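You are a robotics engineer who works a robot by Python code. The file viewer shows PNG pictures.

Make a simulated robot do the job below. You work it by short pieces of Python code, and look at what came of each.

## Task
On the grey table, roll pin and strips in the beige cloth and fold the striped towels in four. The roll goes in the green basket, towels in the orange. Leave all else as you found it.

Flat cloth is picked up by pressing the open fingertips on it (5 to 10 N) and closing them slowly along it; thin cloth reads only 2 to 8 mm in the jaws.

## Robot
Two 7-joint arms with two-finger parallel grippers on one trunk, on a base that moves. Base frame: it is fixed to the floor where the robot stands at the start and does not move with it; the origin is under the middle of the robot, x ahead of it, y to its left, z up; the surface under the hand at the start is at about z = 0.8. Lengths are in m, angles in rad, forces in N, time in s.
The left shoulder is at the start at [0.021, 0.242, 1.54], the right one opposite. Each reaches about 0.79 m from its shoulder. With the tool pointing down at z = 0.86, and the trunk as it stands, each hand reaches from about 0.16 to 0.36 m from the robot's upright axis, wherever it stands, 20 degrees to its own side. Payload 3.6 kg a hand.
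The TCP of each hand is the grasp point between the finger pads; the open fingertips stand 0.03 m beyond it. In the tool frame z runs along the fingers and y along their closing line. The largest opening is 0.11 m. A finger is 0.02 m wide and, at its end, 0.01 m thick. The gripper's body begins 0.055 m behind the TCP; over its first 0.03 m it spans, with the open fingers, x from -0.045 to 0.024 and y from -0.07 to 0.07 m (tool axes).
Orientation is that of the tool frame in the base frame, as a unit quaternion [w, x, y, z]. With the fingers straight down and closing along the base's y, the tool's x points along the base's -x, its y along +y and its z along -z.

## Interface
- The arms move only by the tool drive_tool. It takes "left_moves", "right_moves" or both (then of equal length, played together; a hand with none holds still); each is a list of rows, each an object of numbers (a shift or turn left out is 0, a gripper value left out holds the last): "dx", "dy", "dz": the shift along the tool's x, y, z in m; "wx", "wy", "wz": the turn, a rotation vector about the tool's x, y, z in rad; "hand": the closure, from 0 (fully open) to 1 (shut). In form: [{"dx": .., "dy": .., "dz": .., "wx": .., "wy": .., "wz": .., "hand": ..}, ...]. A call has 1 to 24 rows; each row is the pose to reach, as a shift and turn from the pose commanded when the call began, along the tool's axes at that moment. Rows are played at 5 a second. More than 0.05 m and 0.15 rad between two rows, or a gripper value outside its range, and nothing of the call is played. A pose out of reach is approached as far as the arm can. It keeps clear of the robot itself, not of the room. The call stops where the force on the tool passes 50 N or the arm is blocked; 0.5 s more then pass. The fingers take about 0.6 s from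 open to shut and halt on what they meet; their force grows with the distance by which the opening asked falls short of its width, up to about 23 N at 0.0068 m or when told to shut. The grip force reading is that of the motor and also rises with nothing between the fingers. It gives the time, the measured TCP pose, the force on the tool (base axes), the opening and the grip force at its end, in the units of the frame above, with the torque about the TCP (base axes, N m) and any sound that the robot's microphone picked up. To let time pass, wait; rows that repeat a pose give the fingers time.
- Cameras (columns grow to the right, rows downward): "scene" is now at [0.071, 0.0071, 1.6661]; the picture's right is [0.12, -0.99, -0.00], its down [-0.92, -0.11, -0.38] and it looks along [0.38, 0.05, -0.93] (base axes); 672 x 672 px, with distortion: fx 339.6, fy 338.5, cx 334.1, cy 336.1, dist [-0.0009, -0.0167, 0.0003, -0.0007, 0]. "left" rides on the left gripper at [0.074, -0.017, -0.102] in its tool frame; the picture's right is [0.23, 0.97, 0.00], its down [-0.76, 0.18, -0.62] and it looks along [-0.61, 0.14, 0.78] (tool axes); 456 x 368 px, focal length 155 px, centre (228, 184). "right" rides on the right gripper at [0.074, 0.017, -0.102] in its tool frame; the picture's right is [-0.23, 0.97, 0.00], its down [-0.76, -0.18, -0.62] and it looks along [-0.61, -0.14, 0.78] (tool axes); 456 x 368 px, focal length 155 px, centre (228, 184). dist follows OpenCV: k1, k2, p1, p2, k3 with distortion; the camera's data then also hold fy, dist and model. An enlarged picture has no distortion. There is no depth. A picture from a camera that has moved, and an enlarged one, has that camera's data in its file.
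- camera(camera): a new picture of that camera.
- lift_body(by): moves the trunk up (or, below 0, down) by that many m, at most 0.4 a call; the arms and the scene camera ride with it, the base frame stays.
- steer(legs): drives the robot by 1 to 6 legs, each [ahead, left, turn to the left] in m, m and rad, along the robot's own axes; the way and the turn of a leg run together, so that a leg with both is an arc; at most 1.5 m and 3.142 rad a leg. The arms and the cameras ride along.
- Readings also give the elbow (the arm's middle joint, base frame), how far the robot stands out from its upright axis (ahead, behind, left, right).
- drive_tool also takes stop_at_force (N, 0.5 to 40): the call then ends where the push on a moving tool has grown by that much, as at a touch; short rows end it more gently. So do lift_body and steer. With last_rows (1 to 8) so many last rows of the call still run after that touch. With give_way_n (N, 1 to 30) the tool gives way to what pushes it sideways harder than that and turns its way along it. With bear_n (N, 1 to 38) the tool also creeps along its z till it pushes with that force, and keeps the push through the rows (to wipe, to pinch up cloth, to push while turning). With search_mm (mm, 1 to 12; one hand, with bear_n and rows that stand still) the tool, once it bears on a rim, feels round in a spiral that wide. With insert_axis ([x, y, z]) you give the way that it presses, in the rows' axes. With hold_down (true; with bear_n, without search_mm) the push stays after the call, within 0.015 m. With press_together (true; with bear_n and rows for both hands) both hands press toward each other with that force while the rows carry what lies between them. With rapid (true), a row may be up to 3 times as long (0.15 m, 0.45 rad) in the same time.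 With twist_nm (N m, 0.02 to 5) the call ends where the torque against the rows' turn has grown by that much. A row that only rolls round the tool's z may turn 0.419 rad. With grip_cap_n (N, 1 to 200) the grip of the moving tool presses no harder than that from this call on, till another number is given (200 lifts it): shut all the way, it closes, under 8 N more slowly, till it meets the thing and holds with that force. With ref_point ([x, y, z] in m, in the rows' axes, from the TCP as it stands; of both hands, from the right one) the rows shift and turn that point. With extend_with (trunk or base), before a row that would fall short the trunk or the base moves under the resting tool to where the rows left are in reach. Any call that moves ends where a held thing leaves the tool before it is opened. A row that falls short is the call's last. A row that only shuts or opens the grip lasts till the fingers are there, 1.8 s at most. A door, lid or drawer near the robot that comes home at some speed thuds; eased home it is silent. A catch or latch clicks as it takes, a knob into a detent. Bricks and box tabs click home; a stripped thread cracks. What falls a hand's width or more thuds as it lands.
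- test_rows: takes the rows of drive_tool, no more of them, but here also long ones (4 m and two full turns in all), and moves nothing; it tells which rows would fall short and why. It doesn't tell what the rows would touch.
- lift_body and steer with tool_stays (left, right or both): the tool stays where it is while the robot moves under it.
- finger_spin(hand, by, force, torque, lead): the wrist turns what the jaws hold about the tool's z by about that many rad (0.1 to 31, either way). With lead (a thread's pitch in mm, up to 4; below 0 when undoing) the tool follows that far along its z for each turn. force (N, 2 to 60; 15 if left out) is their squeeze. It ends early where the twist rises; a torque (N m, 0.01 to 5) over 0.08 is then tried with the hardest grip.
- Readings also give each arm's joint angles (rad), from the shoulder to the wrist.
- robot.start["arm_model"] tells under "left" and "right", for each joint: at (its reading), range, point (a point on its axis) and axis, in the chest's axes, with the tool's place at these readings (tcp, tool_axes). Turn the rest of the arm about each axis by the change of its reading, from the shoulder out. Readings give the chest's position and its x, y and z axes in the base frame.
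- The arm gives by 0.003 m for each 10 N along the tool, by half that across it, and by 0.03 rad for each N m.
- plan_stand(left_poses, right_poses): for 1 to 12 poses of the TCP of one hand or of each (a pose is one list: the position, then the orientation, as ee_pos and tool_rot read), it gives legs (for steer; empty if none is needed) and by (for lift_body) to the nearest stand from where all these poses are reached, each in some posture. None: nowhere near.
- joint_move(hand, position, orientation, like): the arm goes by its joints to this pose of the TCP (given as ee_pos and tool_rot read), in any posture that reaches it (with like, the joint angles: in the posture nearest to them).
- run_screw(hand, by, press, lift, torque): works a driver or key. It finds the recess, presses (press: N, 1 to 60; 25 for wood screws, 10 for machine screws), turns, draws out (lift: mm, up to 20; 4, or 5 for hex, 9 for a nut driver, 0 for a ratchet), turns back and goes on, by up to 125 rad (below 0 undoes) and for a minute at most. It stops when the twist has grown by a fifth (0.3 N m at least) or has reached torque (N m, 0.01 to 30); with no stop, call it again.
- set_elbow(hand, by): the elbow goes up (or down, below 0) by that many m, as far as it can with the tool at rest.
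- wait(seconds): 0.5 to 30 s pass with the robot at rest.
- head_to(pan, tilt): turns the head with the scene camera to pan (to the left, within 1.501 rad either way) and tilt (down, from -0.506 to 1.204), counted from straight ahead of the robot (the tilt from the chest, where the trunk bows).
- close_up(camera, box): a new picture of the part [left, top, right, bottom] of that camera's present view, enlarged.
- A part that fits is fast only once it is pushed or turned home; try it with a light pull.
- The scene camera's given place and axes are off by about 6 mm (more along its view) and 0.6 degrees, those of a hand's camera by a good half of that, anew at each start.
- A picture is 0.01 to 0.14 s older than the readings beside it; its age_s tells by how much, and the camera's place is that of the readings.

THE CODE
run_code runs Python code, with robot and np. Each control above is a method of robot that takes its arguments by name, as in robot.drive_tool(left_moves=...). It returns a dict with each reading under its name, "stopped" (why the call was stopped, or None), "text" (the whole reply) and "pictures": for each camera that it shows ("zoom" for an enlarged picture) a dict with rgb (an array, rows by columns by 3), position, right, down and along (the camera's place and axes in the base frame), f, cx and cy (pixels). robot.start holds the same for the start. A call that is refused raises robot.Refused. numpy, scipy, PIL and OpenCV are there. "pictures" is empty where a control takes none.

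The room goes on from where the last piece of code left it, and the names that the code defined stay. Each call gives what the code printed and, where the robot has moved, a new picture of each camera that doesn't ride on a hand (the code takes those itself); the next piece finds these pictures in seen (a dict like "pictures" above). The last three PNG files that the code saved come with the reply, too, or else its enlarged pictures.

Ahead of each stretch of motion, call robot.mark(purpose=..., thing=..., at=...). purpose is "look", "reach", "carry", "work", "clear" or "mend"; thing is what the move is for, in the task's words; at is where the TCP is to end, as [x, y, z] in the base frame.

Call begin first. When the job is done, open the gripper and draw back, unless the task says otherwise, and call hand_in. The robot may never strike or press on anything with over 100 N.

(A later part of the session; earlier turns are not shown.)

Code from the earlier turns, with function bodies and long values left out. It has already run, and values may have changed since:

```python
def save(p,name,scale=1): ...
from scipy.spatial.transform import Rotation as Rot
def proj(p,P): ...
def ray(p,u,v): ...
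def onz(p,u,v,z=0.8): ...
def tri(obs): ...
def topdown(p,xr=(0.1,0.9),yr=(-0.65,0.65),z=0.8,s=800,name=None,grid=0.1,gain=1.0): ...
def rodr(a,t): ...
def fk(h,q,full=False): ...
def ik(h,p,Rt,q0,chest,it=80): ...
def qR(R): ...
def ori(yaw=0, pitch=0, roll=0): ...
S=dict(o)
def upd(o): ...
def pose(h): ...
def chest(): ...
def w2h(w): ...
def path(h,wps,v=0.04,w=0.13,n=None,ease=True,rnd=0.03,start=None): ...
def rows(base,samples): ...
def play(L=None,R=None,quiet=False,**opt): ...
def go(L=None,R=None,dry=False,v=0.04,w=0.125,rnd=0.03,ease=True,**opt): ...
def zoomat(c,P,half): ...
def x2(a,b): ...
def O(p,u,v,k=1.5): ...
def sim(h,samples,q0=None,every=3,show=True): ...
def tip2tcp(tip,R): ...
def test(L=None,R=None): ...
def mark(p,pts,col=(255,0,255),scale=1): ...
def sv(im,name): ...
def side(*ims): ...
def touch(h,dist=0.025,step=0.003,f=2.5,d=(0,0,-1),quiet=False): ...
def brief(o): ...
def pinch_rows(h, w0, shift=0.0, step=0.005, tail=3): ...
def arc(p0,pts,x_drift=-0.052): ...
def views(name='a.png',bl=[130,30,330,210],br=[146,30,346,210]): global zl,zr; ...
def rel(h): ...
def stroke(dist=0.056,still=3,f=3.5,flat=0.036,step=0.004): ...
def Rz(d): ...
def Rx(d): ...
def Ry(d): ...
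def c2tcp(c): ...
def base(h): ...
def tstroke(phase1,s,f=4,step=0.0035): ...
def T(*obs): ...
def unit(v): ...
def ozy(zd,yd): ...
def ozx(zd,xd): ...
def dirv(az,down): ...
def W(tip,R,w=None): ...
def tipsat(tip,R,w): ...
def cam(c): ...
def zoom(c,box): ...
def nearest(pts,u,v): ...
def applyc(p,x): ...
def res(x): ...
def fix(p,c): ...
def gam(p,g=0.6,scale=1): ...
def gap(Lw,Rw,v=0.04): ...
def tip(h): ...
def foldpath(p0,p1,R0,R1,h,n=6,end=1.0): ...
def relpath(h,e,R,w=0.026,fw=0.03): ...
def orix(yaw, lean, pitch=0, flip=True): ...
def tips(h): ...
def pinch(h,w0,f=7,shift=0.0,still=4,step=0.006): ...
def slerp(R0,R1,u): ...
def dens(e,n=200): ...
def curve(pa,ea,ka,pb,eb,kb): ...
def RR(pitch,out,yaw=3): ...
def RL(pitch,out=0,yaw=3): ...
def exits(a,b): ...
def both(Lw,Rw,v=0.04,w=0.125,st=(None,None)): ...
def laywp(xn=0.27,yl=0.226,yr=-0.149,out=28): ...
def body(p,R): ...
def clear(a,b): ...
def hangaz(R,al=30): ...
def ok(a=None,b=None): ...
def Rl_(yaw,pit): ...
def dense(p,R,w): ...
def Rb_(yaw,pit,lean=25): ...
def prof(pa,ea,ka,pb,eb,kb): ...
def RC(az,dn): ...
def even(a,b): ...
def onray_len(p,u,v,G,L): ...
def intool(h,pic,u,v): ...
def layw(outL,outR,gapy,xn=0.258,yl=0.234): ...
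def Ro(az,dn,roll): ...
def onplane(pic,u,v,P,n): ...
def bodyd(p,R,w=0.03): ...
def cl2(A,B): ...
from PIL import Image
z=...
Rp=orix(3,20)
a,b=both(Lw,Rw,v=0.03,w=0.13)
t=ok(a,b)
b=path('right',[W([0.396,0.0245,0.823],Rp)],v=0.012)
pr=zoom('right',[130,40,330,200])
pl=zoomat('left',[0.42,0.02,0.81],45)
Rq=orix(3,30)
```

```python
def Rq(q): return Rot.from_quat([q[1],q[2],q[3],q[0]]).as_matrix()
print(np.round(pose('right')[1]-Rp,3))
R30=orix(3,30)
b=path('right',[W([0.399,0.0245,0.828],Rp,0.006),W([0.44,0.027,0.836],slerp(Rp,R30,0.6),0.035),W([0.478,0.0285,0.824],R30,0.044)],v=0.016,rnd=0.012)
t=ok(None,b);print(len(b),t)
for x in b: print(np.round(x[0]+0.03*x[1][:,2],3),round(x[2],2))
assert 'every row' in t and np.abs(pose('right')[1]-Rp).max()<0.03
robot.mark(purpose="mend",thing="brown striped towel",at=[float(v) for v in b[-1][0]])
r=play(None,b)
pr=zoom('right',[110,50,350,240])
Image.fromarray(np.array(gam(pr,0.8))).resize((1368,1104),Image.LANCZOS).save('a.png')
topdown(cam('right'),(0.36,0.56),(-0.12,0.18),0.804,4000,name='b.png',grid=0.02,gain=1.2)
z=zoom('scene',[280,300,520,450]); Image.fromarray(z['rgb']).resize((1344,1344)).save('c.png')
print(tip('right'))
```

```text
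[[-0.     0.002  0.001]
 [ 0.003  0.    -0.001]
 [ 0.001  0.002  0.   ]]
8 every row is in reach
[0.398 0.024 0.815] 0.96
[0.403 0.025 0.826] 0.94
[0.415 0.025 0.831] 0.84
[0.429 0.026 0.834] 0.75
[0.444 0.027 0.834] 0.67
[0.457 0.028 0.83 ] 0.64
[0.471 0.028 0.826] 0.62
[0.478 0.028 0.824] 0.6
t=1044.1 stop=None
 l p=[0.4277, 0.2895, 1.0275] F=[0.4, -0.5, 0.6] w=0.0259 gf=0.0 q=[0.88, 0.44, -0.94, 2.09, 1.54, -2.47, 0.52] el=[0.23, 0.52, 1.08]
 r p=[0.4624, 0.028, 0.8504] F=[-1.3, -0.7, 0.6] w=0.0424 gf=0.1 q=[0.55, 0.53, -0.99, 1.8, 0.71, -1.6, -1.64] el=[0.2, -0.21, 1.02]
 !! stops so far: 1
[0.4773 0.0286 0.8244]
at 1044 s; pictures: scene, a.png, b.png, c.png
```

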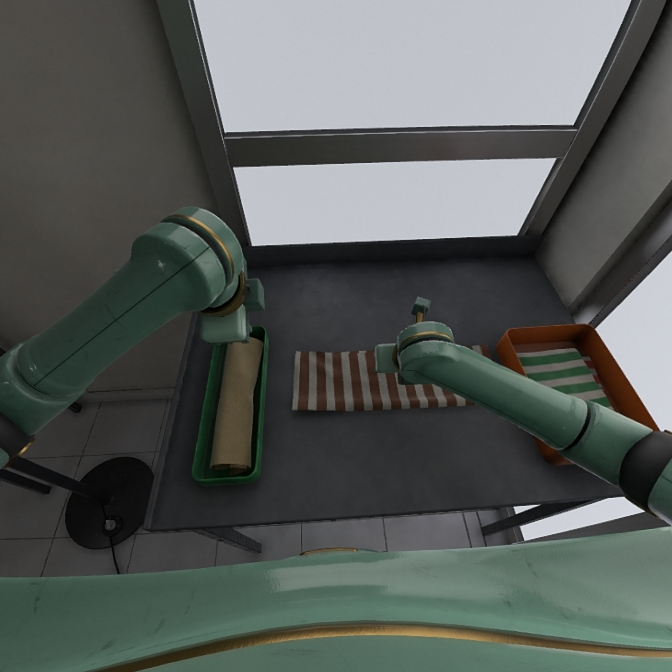

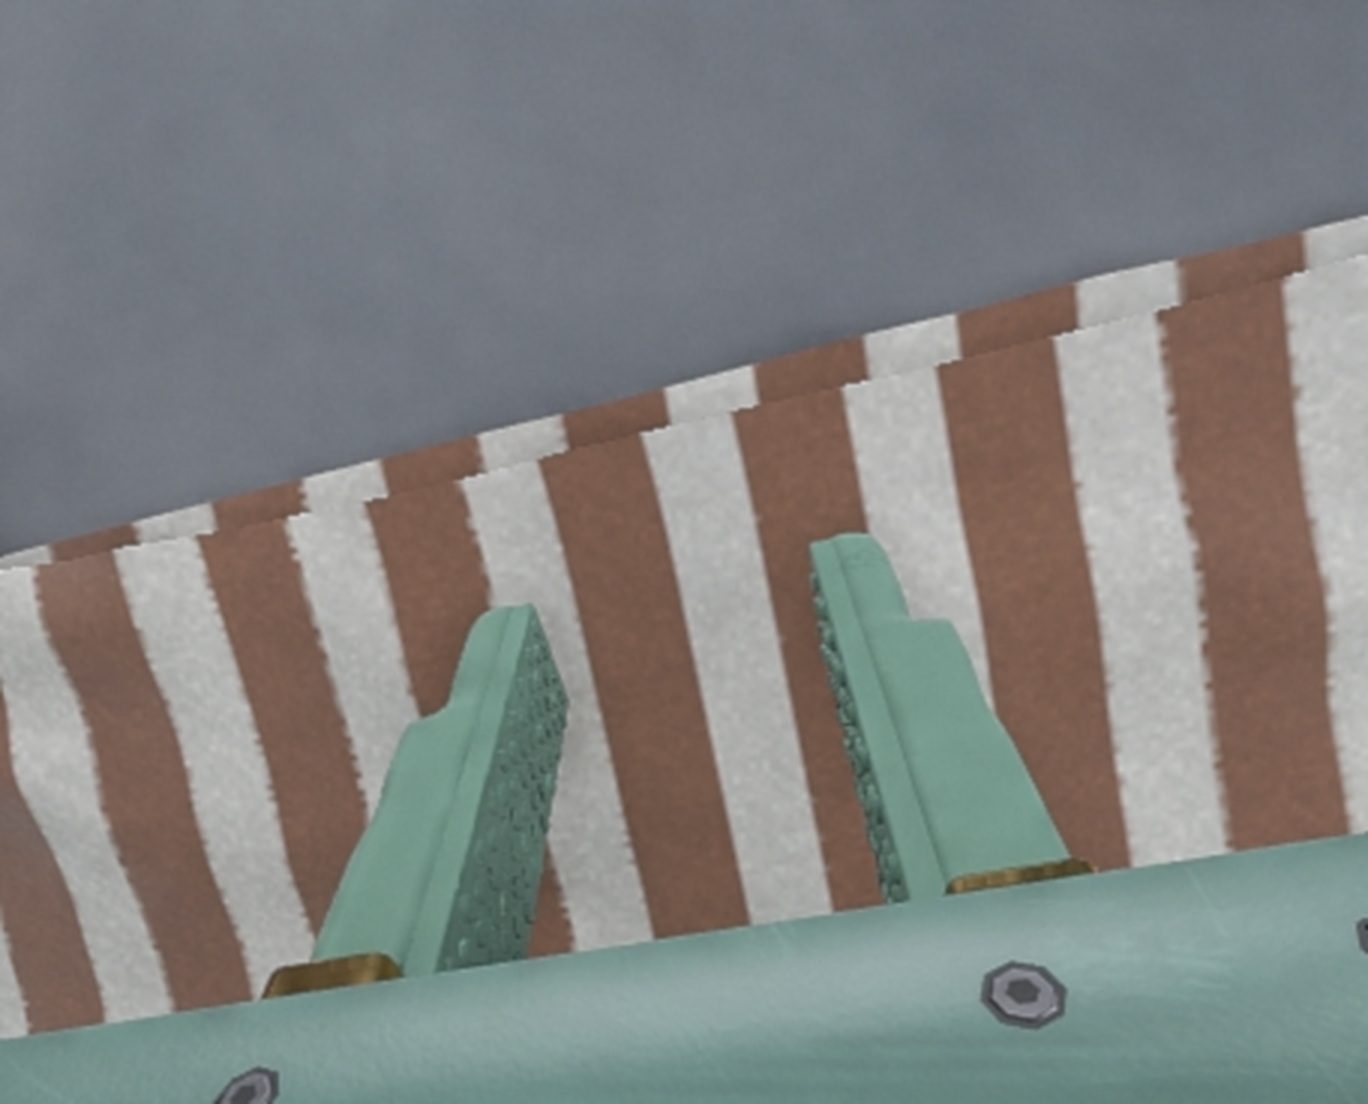

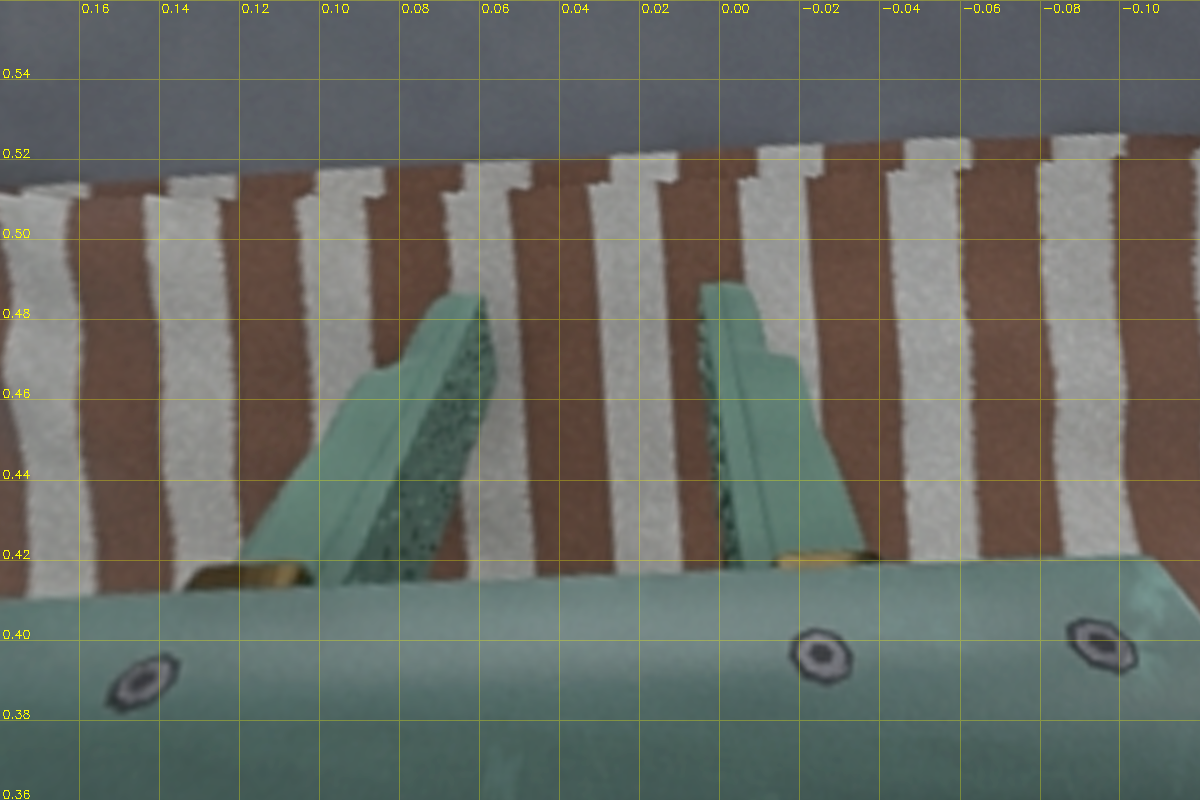

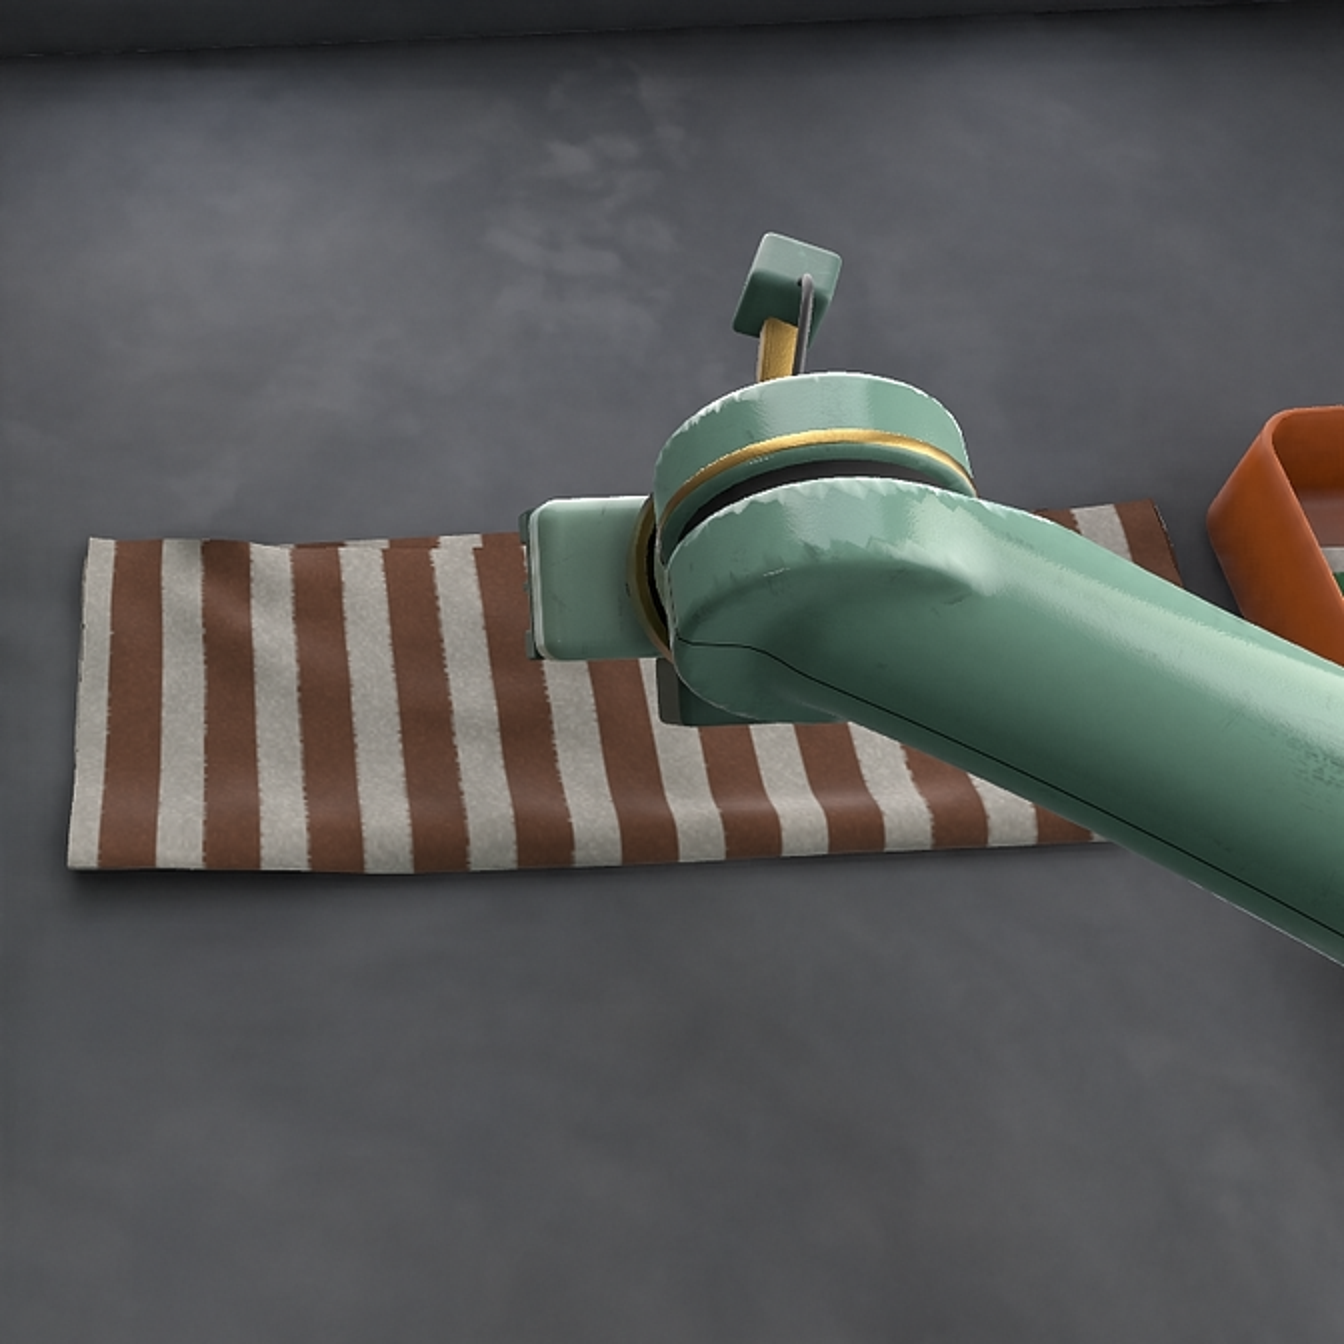

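```python
robot.mark(purpose="mend",thing="brown striped towel",at=[0.463,0.028,0.832])
r=touch('right',dist=0.024,step=0.004,f=2.5)
p,R=pose('right');ax=(R.T@np.array([0,0,-1.])).tolist()
r=play(None,[(p,R,None)]*4,bear_n=8,insert_axis=ax)
print(tip('right'), S.get('right_wrist_torque'))
pr=zoom('right',[140,70,320,215])
Image.fromarray(np.array(gam(pr,0.8))).resize((1368,1104),Image.LANCZOS).save('a.png')
print([k for k in S.keys() if 'right' in k])
```

```text
t=1045.8 stop=stopped in row 6 (right hand): the force on the tool changed by as much as was asked; the commanded pose now lies on the row's line, as far along as the tool got
 l p=[0.4275, 0.2895, 1.0275] F=[-0.1, -0.3, 0.6] w=0.0259 gf=0.0 q=[0.88, 0.44, -0.94, 2.09, 1.54, -2.47, 0.52] el=[0.23, 0.52, 1.08]
 r p=[0.4634, 0.0282, 0.8337] F=[-0.4, -0.8, 1.8] w=0.0424 gf=0.0 q=[0.54, 0.52, -1.01, 1.75, 0.66, -1.54, -1.66] el=[0.2, -0.21, 1.02]
 !! stops so far: 1
 !! stopped in row 6 (right hand): the force on the tool changed by as much as was asked; the commanded pose now lies on the row's line, as far along as the tool got
t=1046.7 stop=None
 l p=[0.4273, 0.2896, 1.0275] F=[0.0, -0.3, 0.4] w=0.0259 gf=0.2 q=[0.88, 0.44, -0.94, 2.09, 1.54, -2.47, 0.52] el=[0.23, 0.52, 1.08]
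 r p=[0.4633, 0.0283, 0.8333] F=[-0.5, -1.5, 8.5] w=0.0424 gf=0.0 q=[0.54, 0.52, -1.01, 1.75, 0.66, -1.53, -1.66] el=[0.2, -0.21, 1.02]
 !! stops so far: 1
[0.4784 0.0289 0.8074] None
['right_ee_pos', 'right_tool_rot', 'right_wrist_force', 'right_moment', 'right_grip_width', 'right_finger_force', 'right_joint angles', 'right_elbow', "right joints allow a turn about the tool's z of", 'stopped in row 5 (right hand)', 'right_mean force', 'stopped in row 6 (right hand)', 'stopped in row 7 (right hand)', 'right hand out of reach, approached as far as the arm can', 'the right forearm leant on something, up to 18 N', 'stopped in row 3 (right hand)', 'stopped in row 8 (right hand)', 'stopped in row 9 (right hand)']
at 1047 s; pictures: scene, a.png
```

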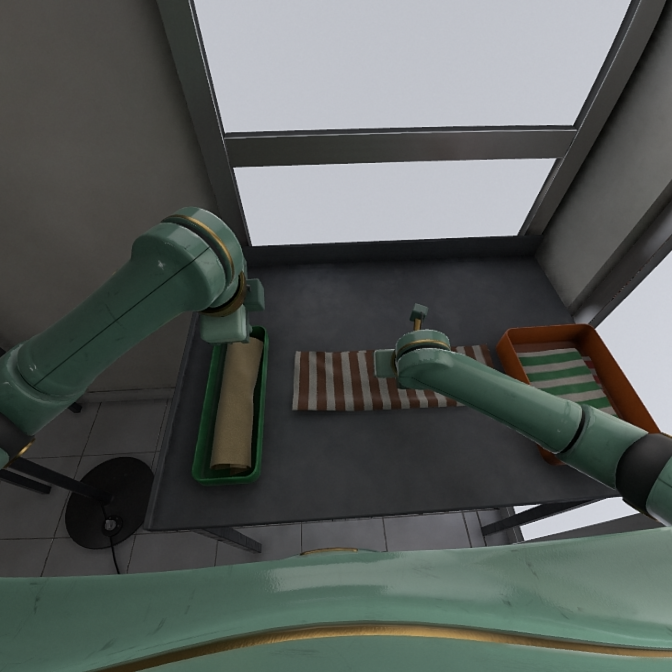

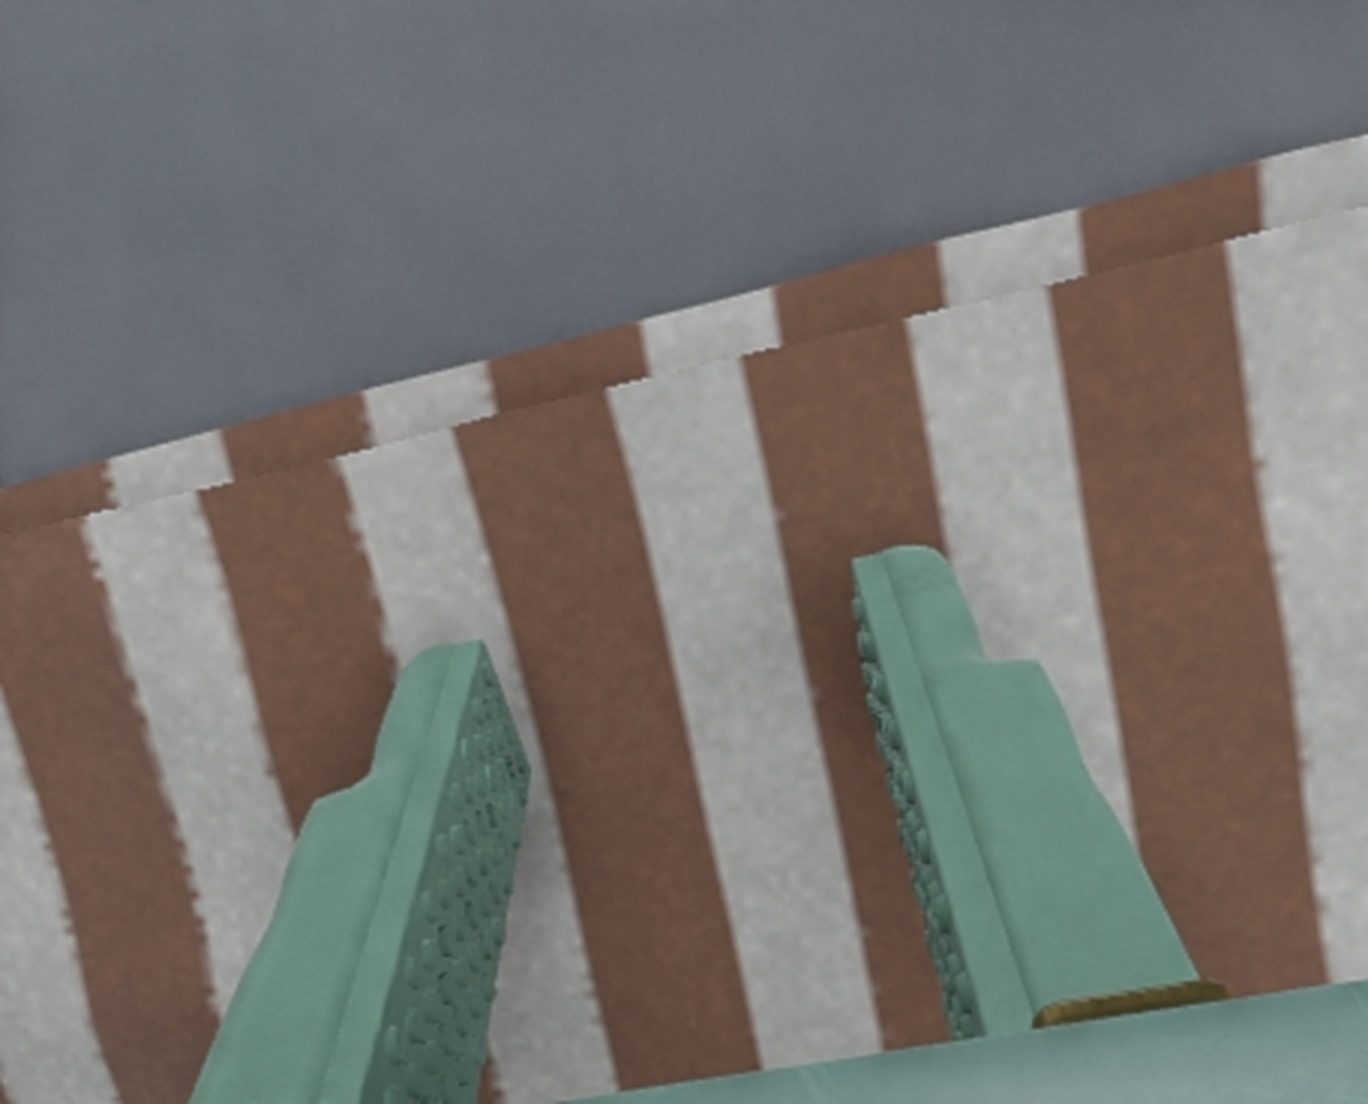

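```python
print(S['right_moment'])
p,R=pose('right');ax=(R.T@np.array([0,0,-1.])).tolist()
r=play(None,[(p,R,w2h(w)) for w in (0.040,0.036,0.032,0.028,0.024)],bear_n=8,insert_axis=ax,grip_cap_n=200)
print(tip('right'), S['right_moment'])
pr=zoom('right',[140,70,320,215])
Image.fromarray(np.array(gam(pr,0.8))).resize((1368,1104),Image.LANCZOS).save('a.png')
z=zoom('scene',[280,300,520,450]); Image.fromarray(z['rgb']).resize((1344,1344)).save('b.png')
```

```text
[0.08, -0.16, 0.05]
t=1048.7 stop=None
 l p=[0.4272, 0.2896, 1.0277] F=[0.3, -0.4, 0.7] w=0.0259 gf=0.0 q=[0.88, 0.44, -0.94, 2.09, 1.54, -2.47, 0.52] el=[0.23, 0.52, 1.08]
 r p=[0.463, 0.0282, 0.8333] F=[-1.5, -1.7, 8.6] w=0.0235 gf=1.0 q=[0.54, 0.52, -1.01, 1.76, 0.65, -1.52, -1.66] el=[0.2, -0.21, 1.02]
 !! stops so far: 1
[0.4782 0.0289 0.8074] [0.07, -0.12, 0.04]
at 1049 s; pictures: scene, a.png, b.png
```

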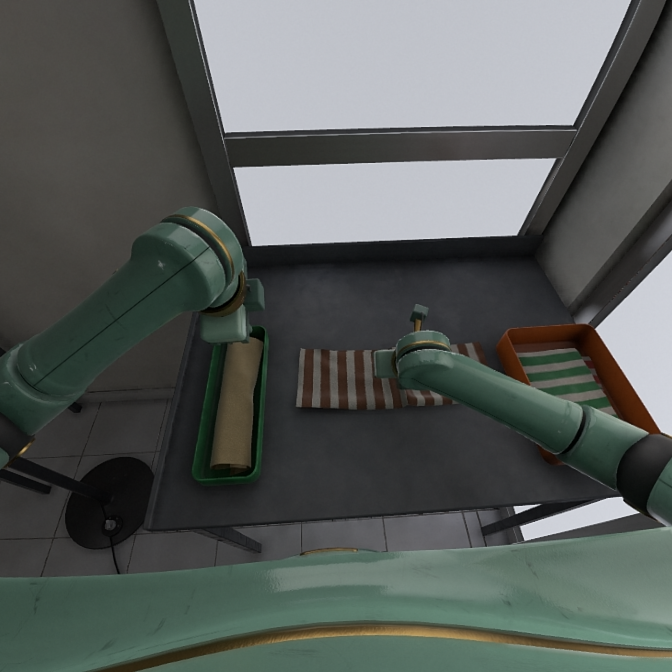

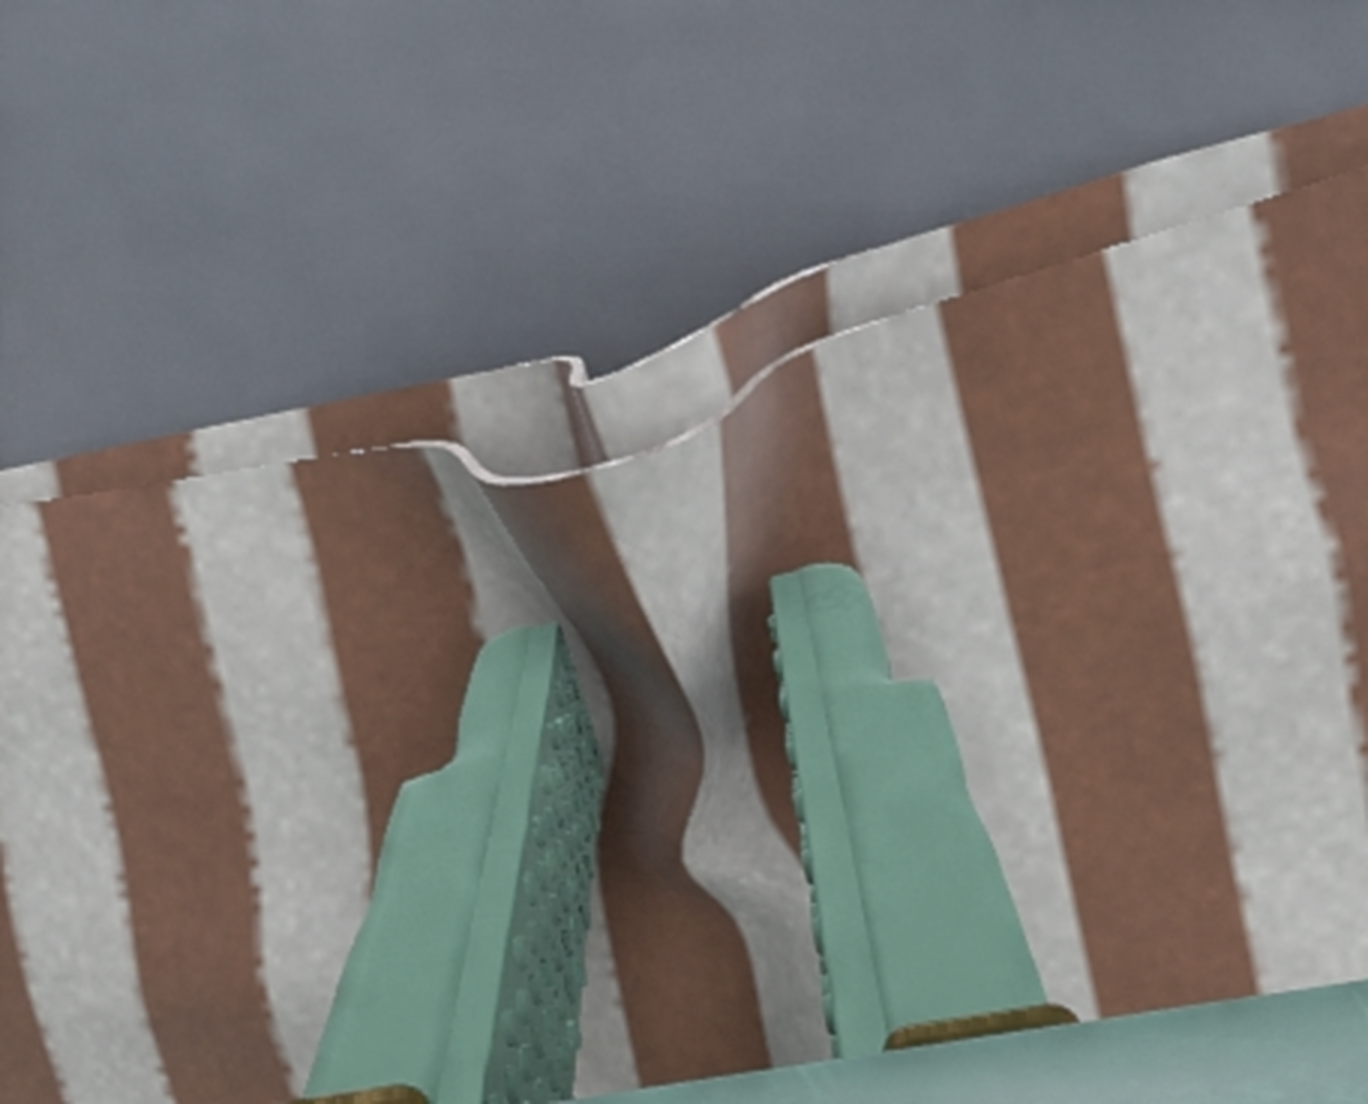

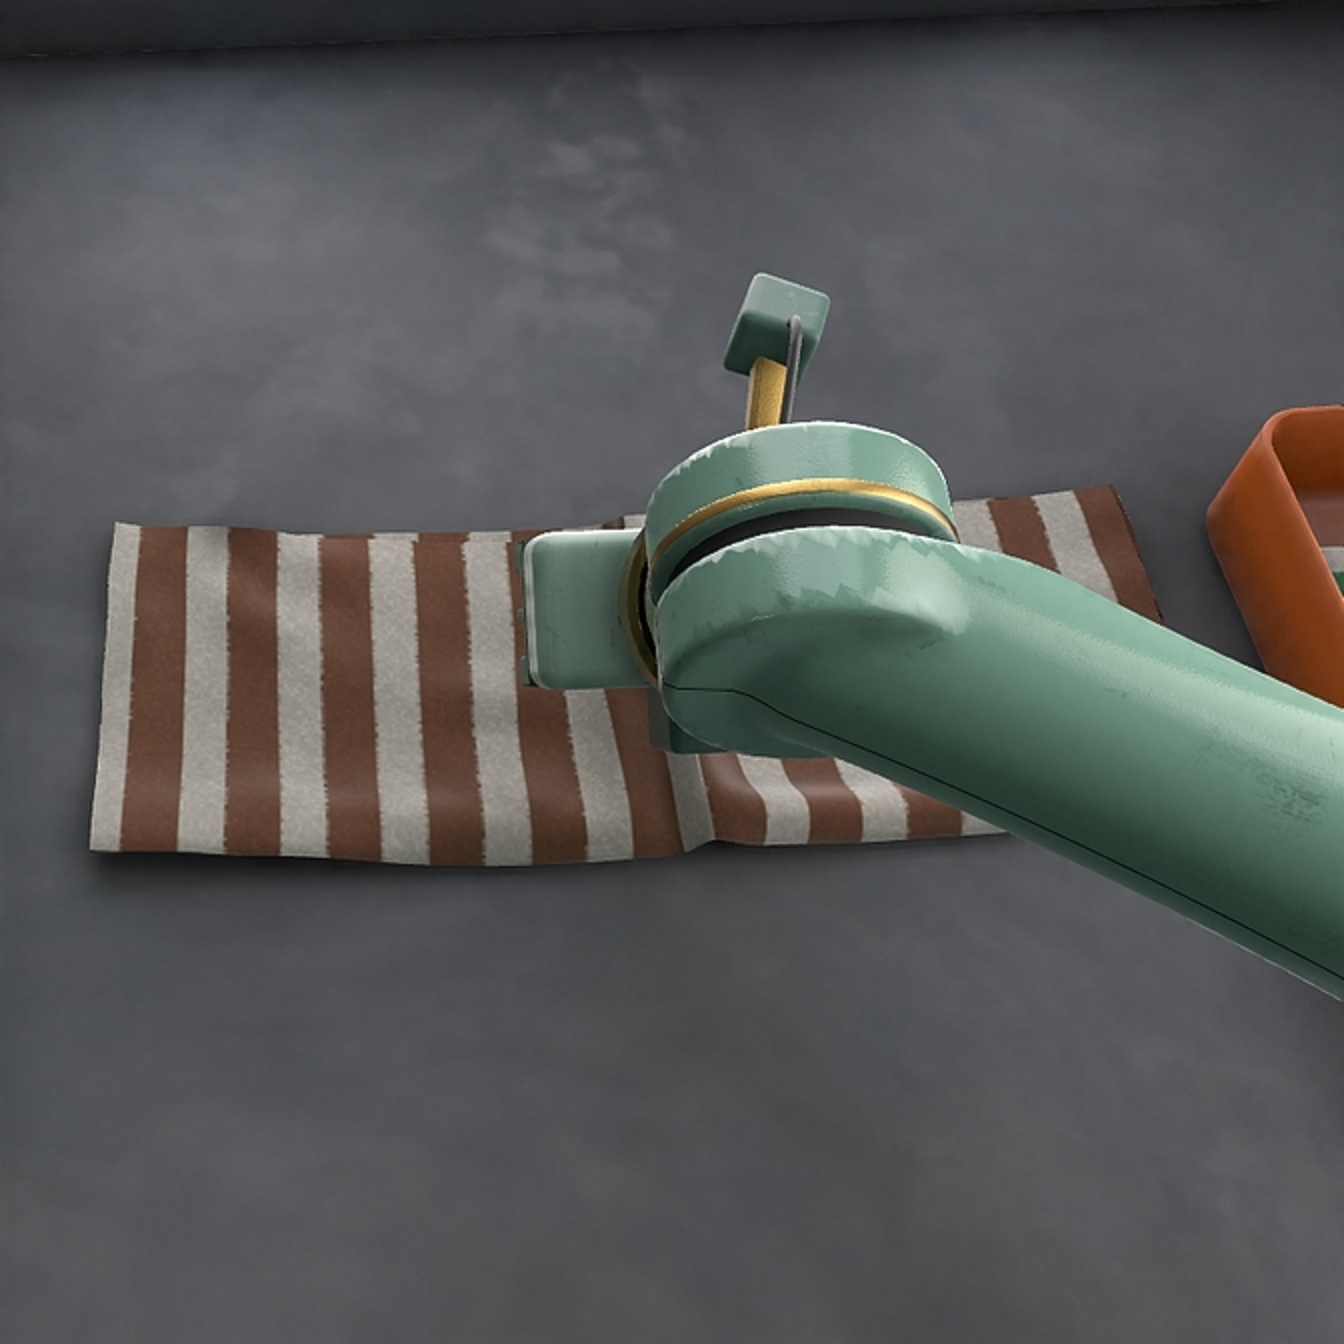

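```python
p,R=pose('right');ax=(R.T@np.array([0,0,-1.])).tolist()
r=play(None,[(p,R,w2h(w)) for w in (0.0205,0.017,0.0135)],bear_n=8,insert_axis=ax,grip_cap_n=200)
print(tip('right'), S['right_moment'])
pr=zoom('right',[150,80,310,210])
Image.fromarray(np.array(gam(pr,0.8))).resize((1368,1104),Image.LANCZOS).save('a.png')
z=zoom('scene',[280,300,520,450]); Image.fromarray(z['rgb']).resize((1344,1344)).save('b.png')
```

```text
t=1049.9 stop=None
 l p=[0.4272, 0.2897, 1.0277] F=[0.3, -0.5, 0.4] w=0.0259 gf=0.1 q=[0.88, 0.44, -0.94, 2.09, 1.54, -2.47, 0.52] el=[0.23, 0.52, 1.08]
 r p=[0.4631, 0.028, 0.8334] F=[-1.8, -1.6, 9.0] w=0.0135 gf=0.8 q=[0.54, 0.52, -1.01, 1.75, 0.66, -1.52, -1.66] el=[0.2, -0.21, 1.02]
 !! stops so far: 1
[0.4782 0.0287 0.8075] [0.07, -0.08, 0.03]
at 1050 s; pictures: scene, a.png, b.png
```

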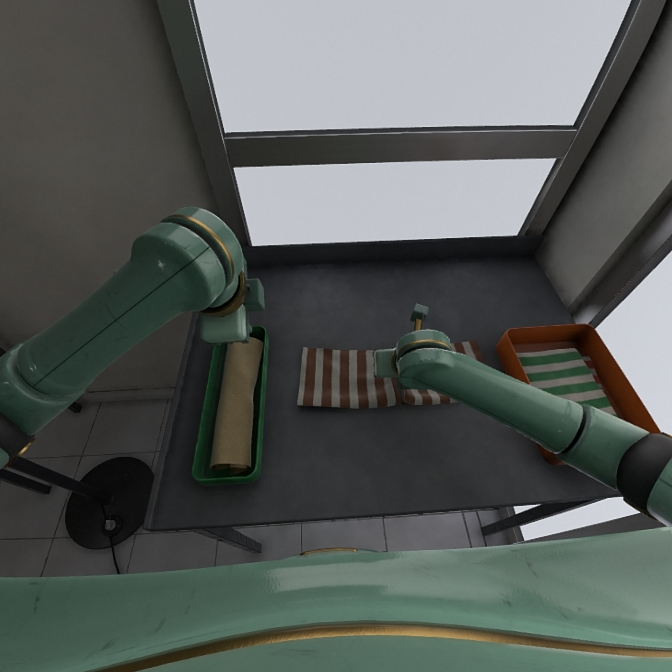

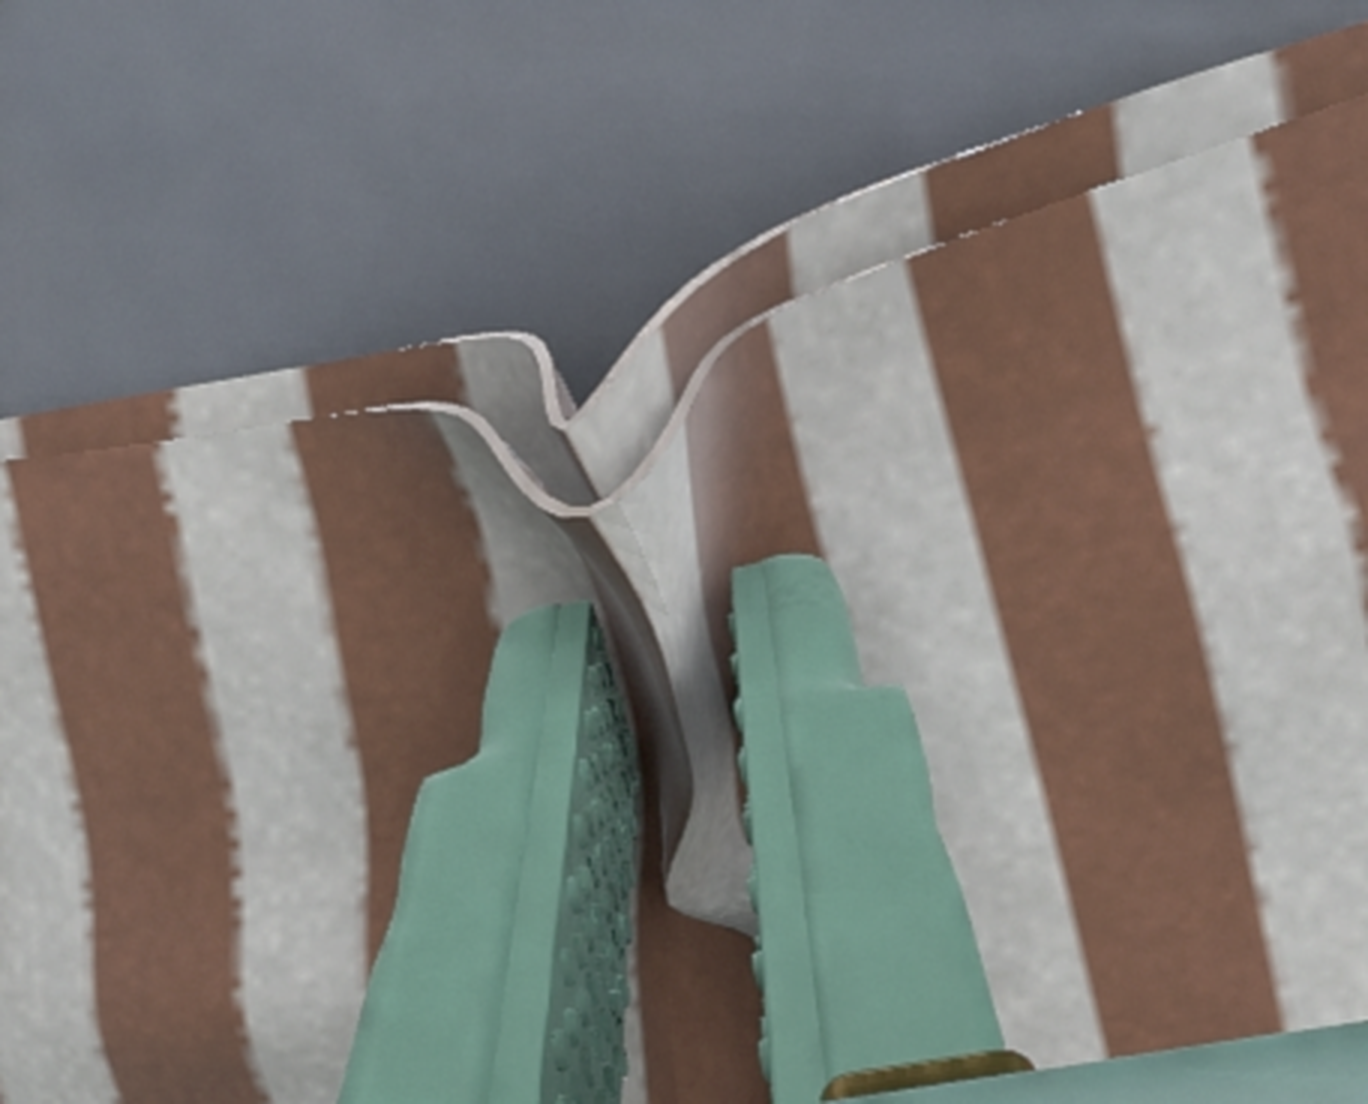

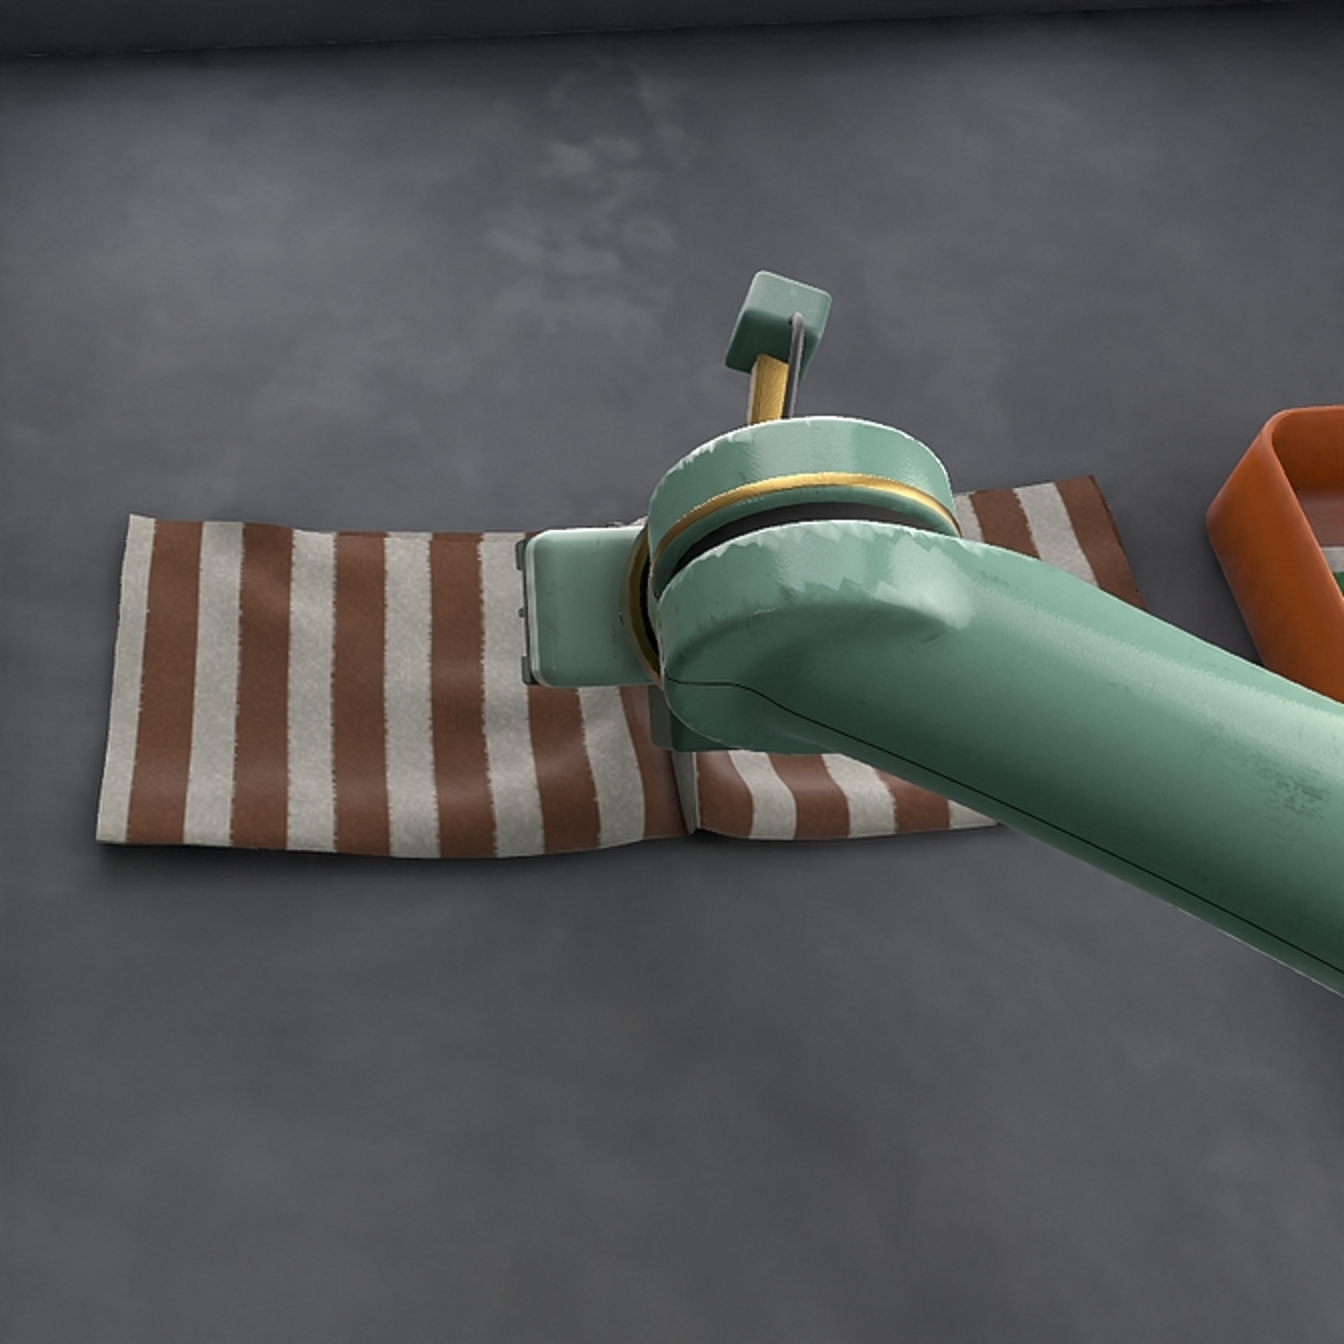

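```python
p,R=pose('right')
u_=np.array([0,0,1.])
r=play(None,[(p+u_*0.0010,R,w2h(0.0135)),(p+u_*0.0017,R,w2h(0.0085)),(p+u_*0.002,R,w2h(0.0035)),(p+u_*0.002,R,1.0),(p+u_*0.002,R,1.0)],grip_cap_n=200)
print(tip('right'), S['right_moment'])
pr=zoom('right',[150,80,310,210])
Image.fromarray(np.array(gam(pr,0.8))).resize((1368,1104),Image.LANCZOS).save('a.png')
z=zoom('scene',[280,300,520,450]); Image.fromarray(z['rgb']).resize((1344,1344)).save('b.png')
```

```text
t=1051.5 stop=None
 l p=[0.4274, 0.2896, 1.0276] F=[0.3, -0.6, 0.4] w=0.0259 gf=0.1 q=[0.88, 0.44, -0.94, 2.09, 1.54, -2.47, 0.52] el=[0.23, 0.52, 1.08]
 r p=[0.4629, 0.0282, 0.8336] F=[-1.7, -1.2, 4.6] w=0.0038 gf=22.5 q=[0.54, 0.52, -1.01, 1.76, 0.65, -1.52, -1.66] el=[0.2, -0.21, 1.02]
 !! stops so far: 1
[0.4781 0.029  0.8077] [0.12, -0.11, 0.05]
at 1052 s; pictures: scene, a.png, b.png
```

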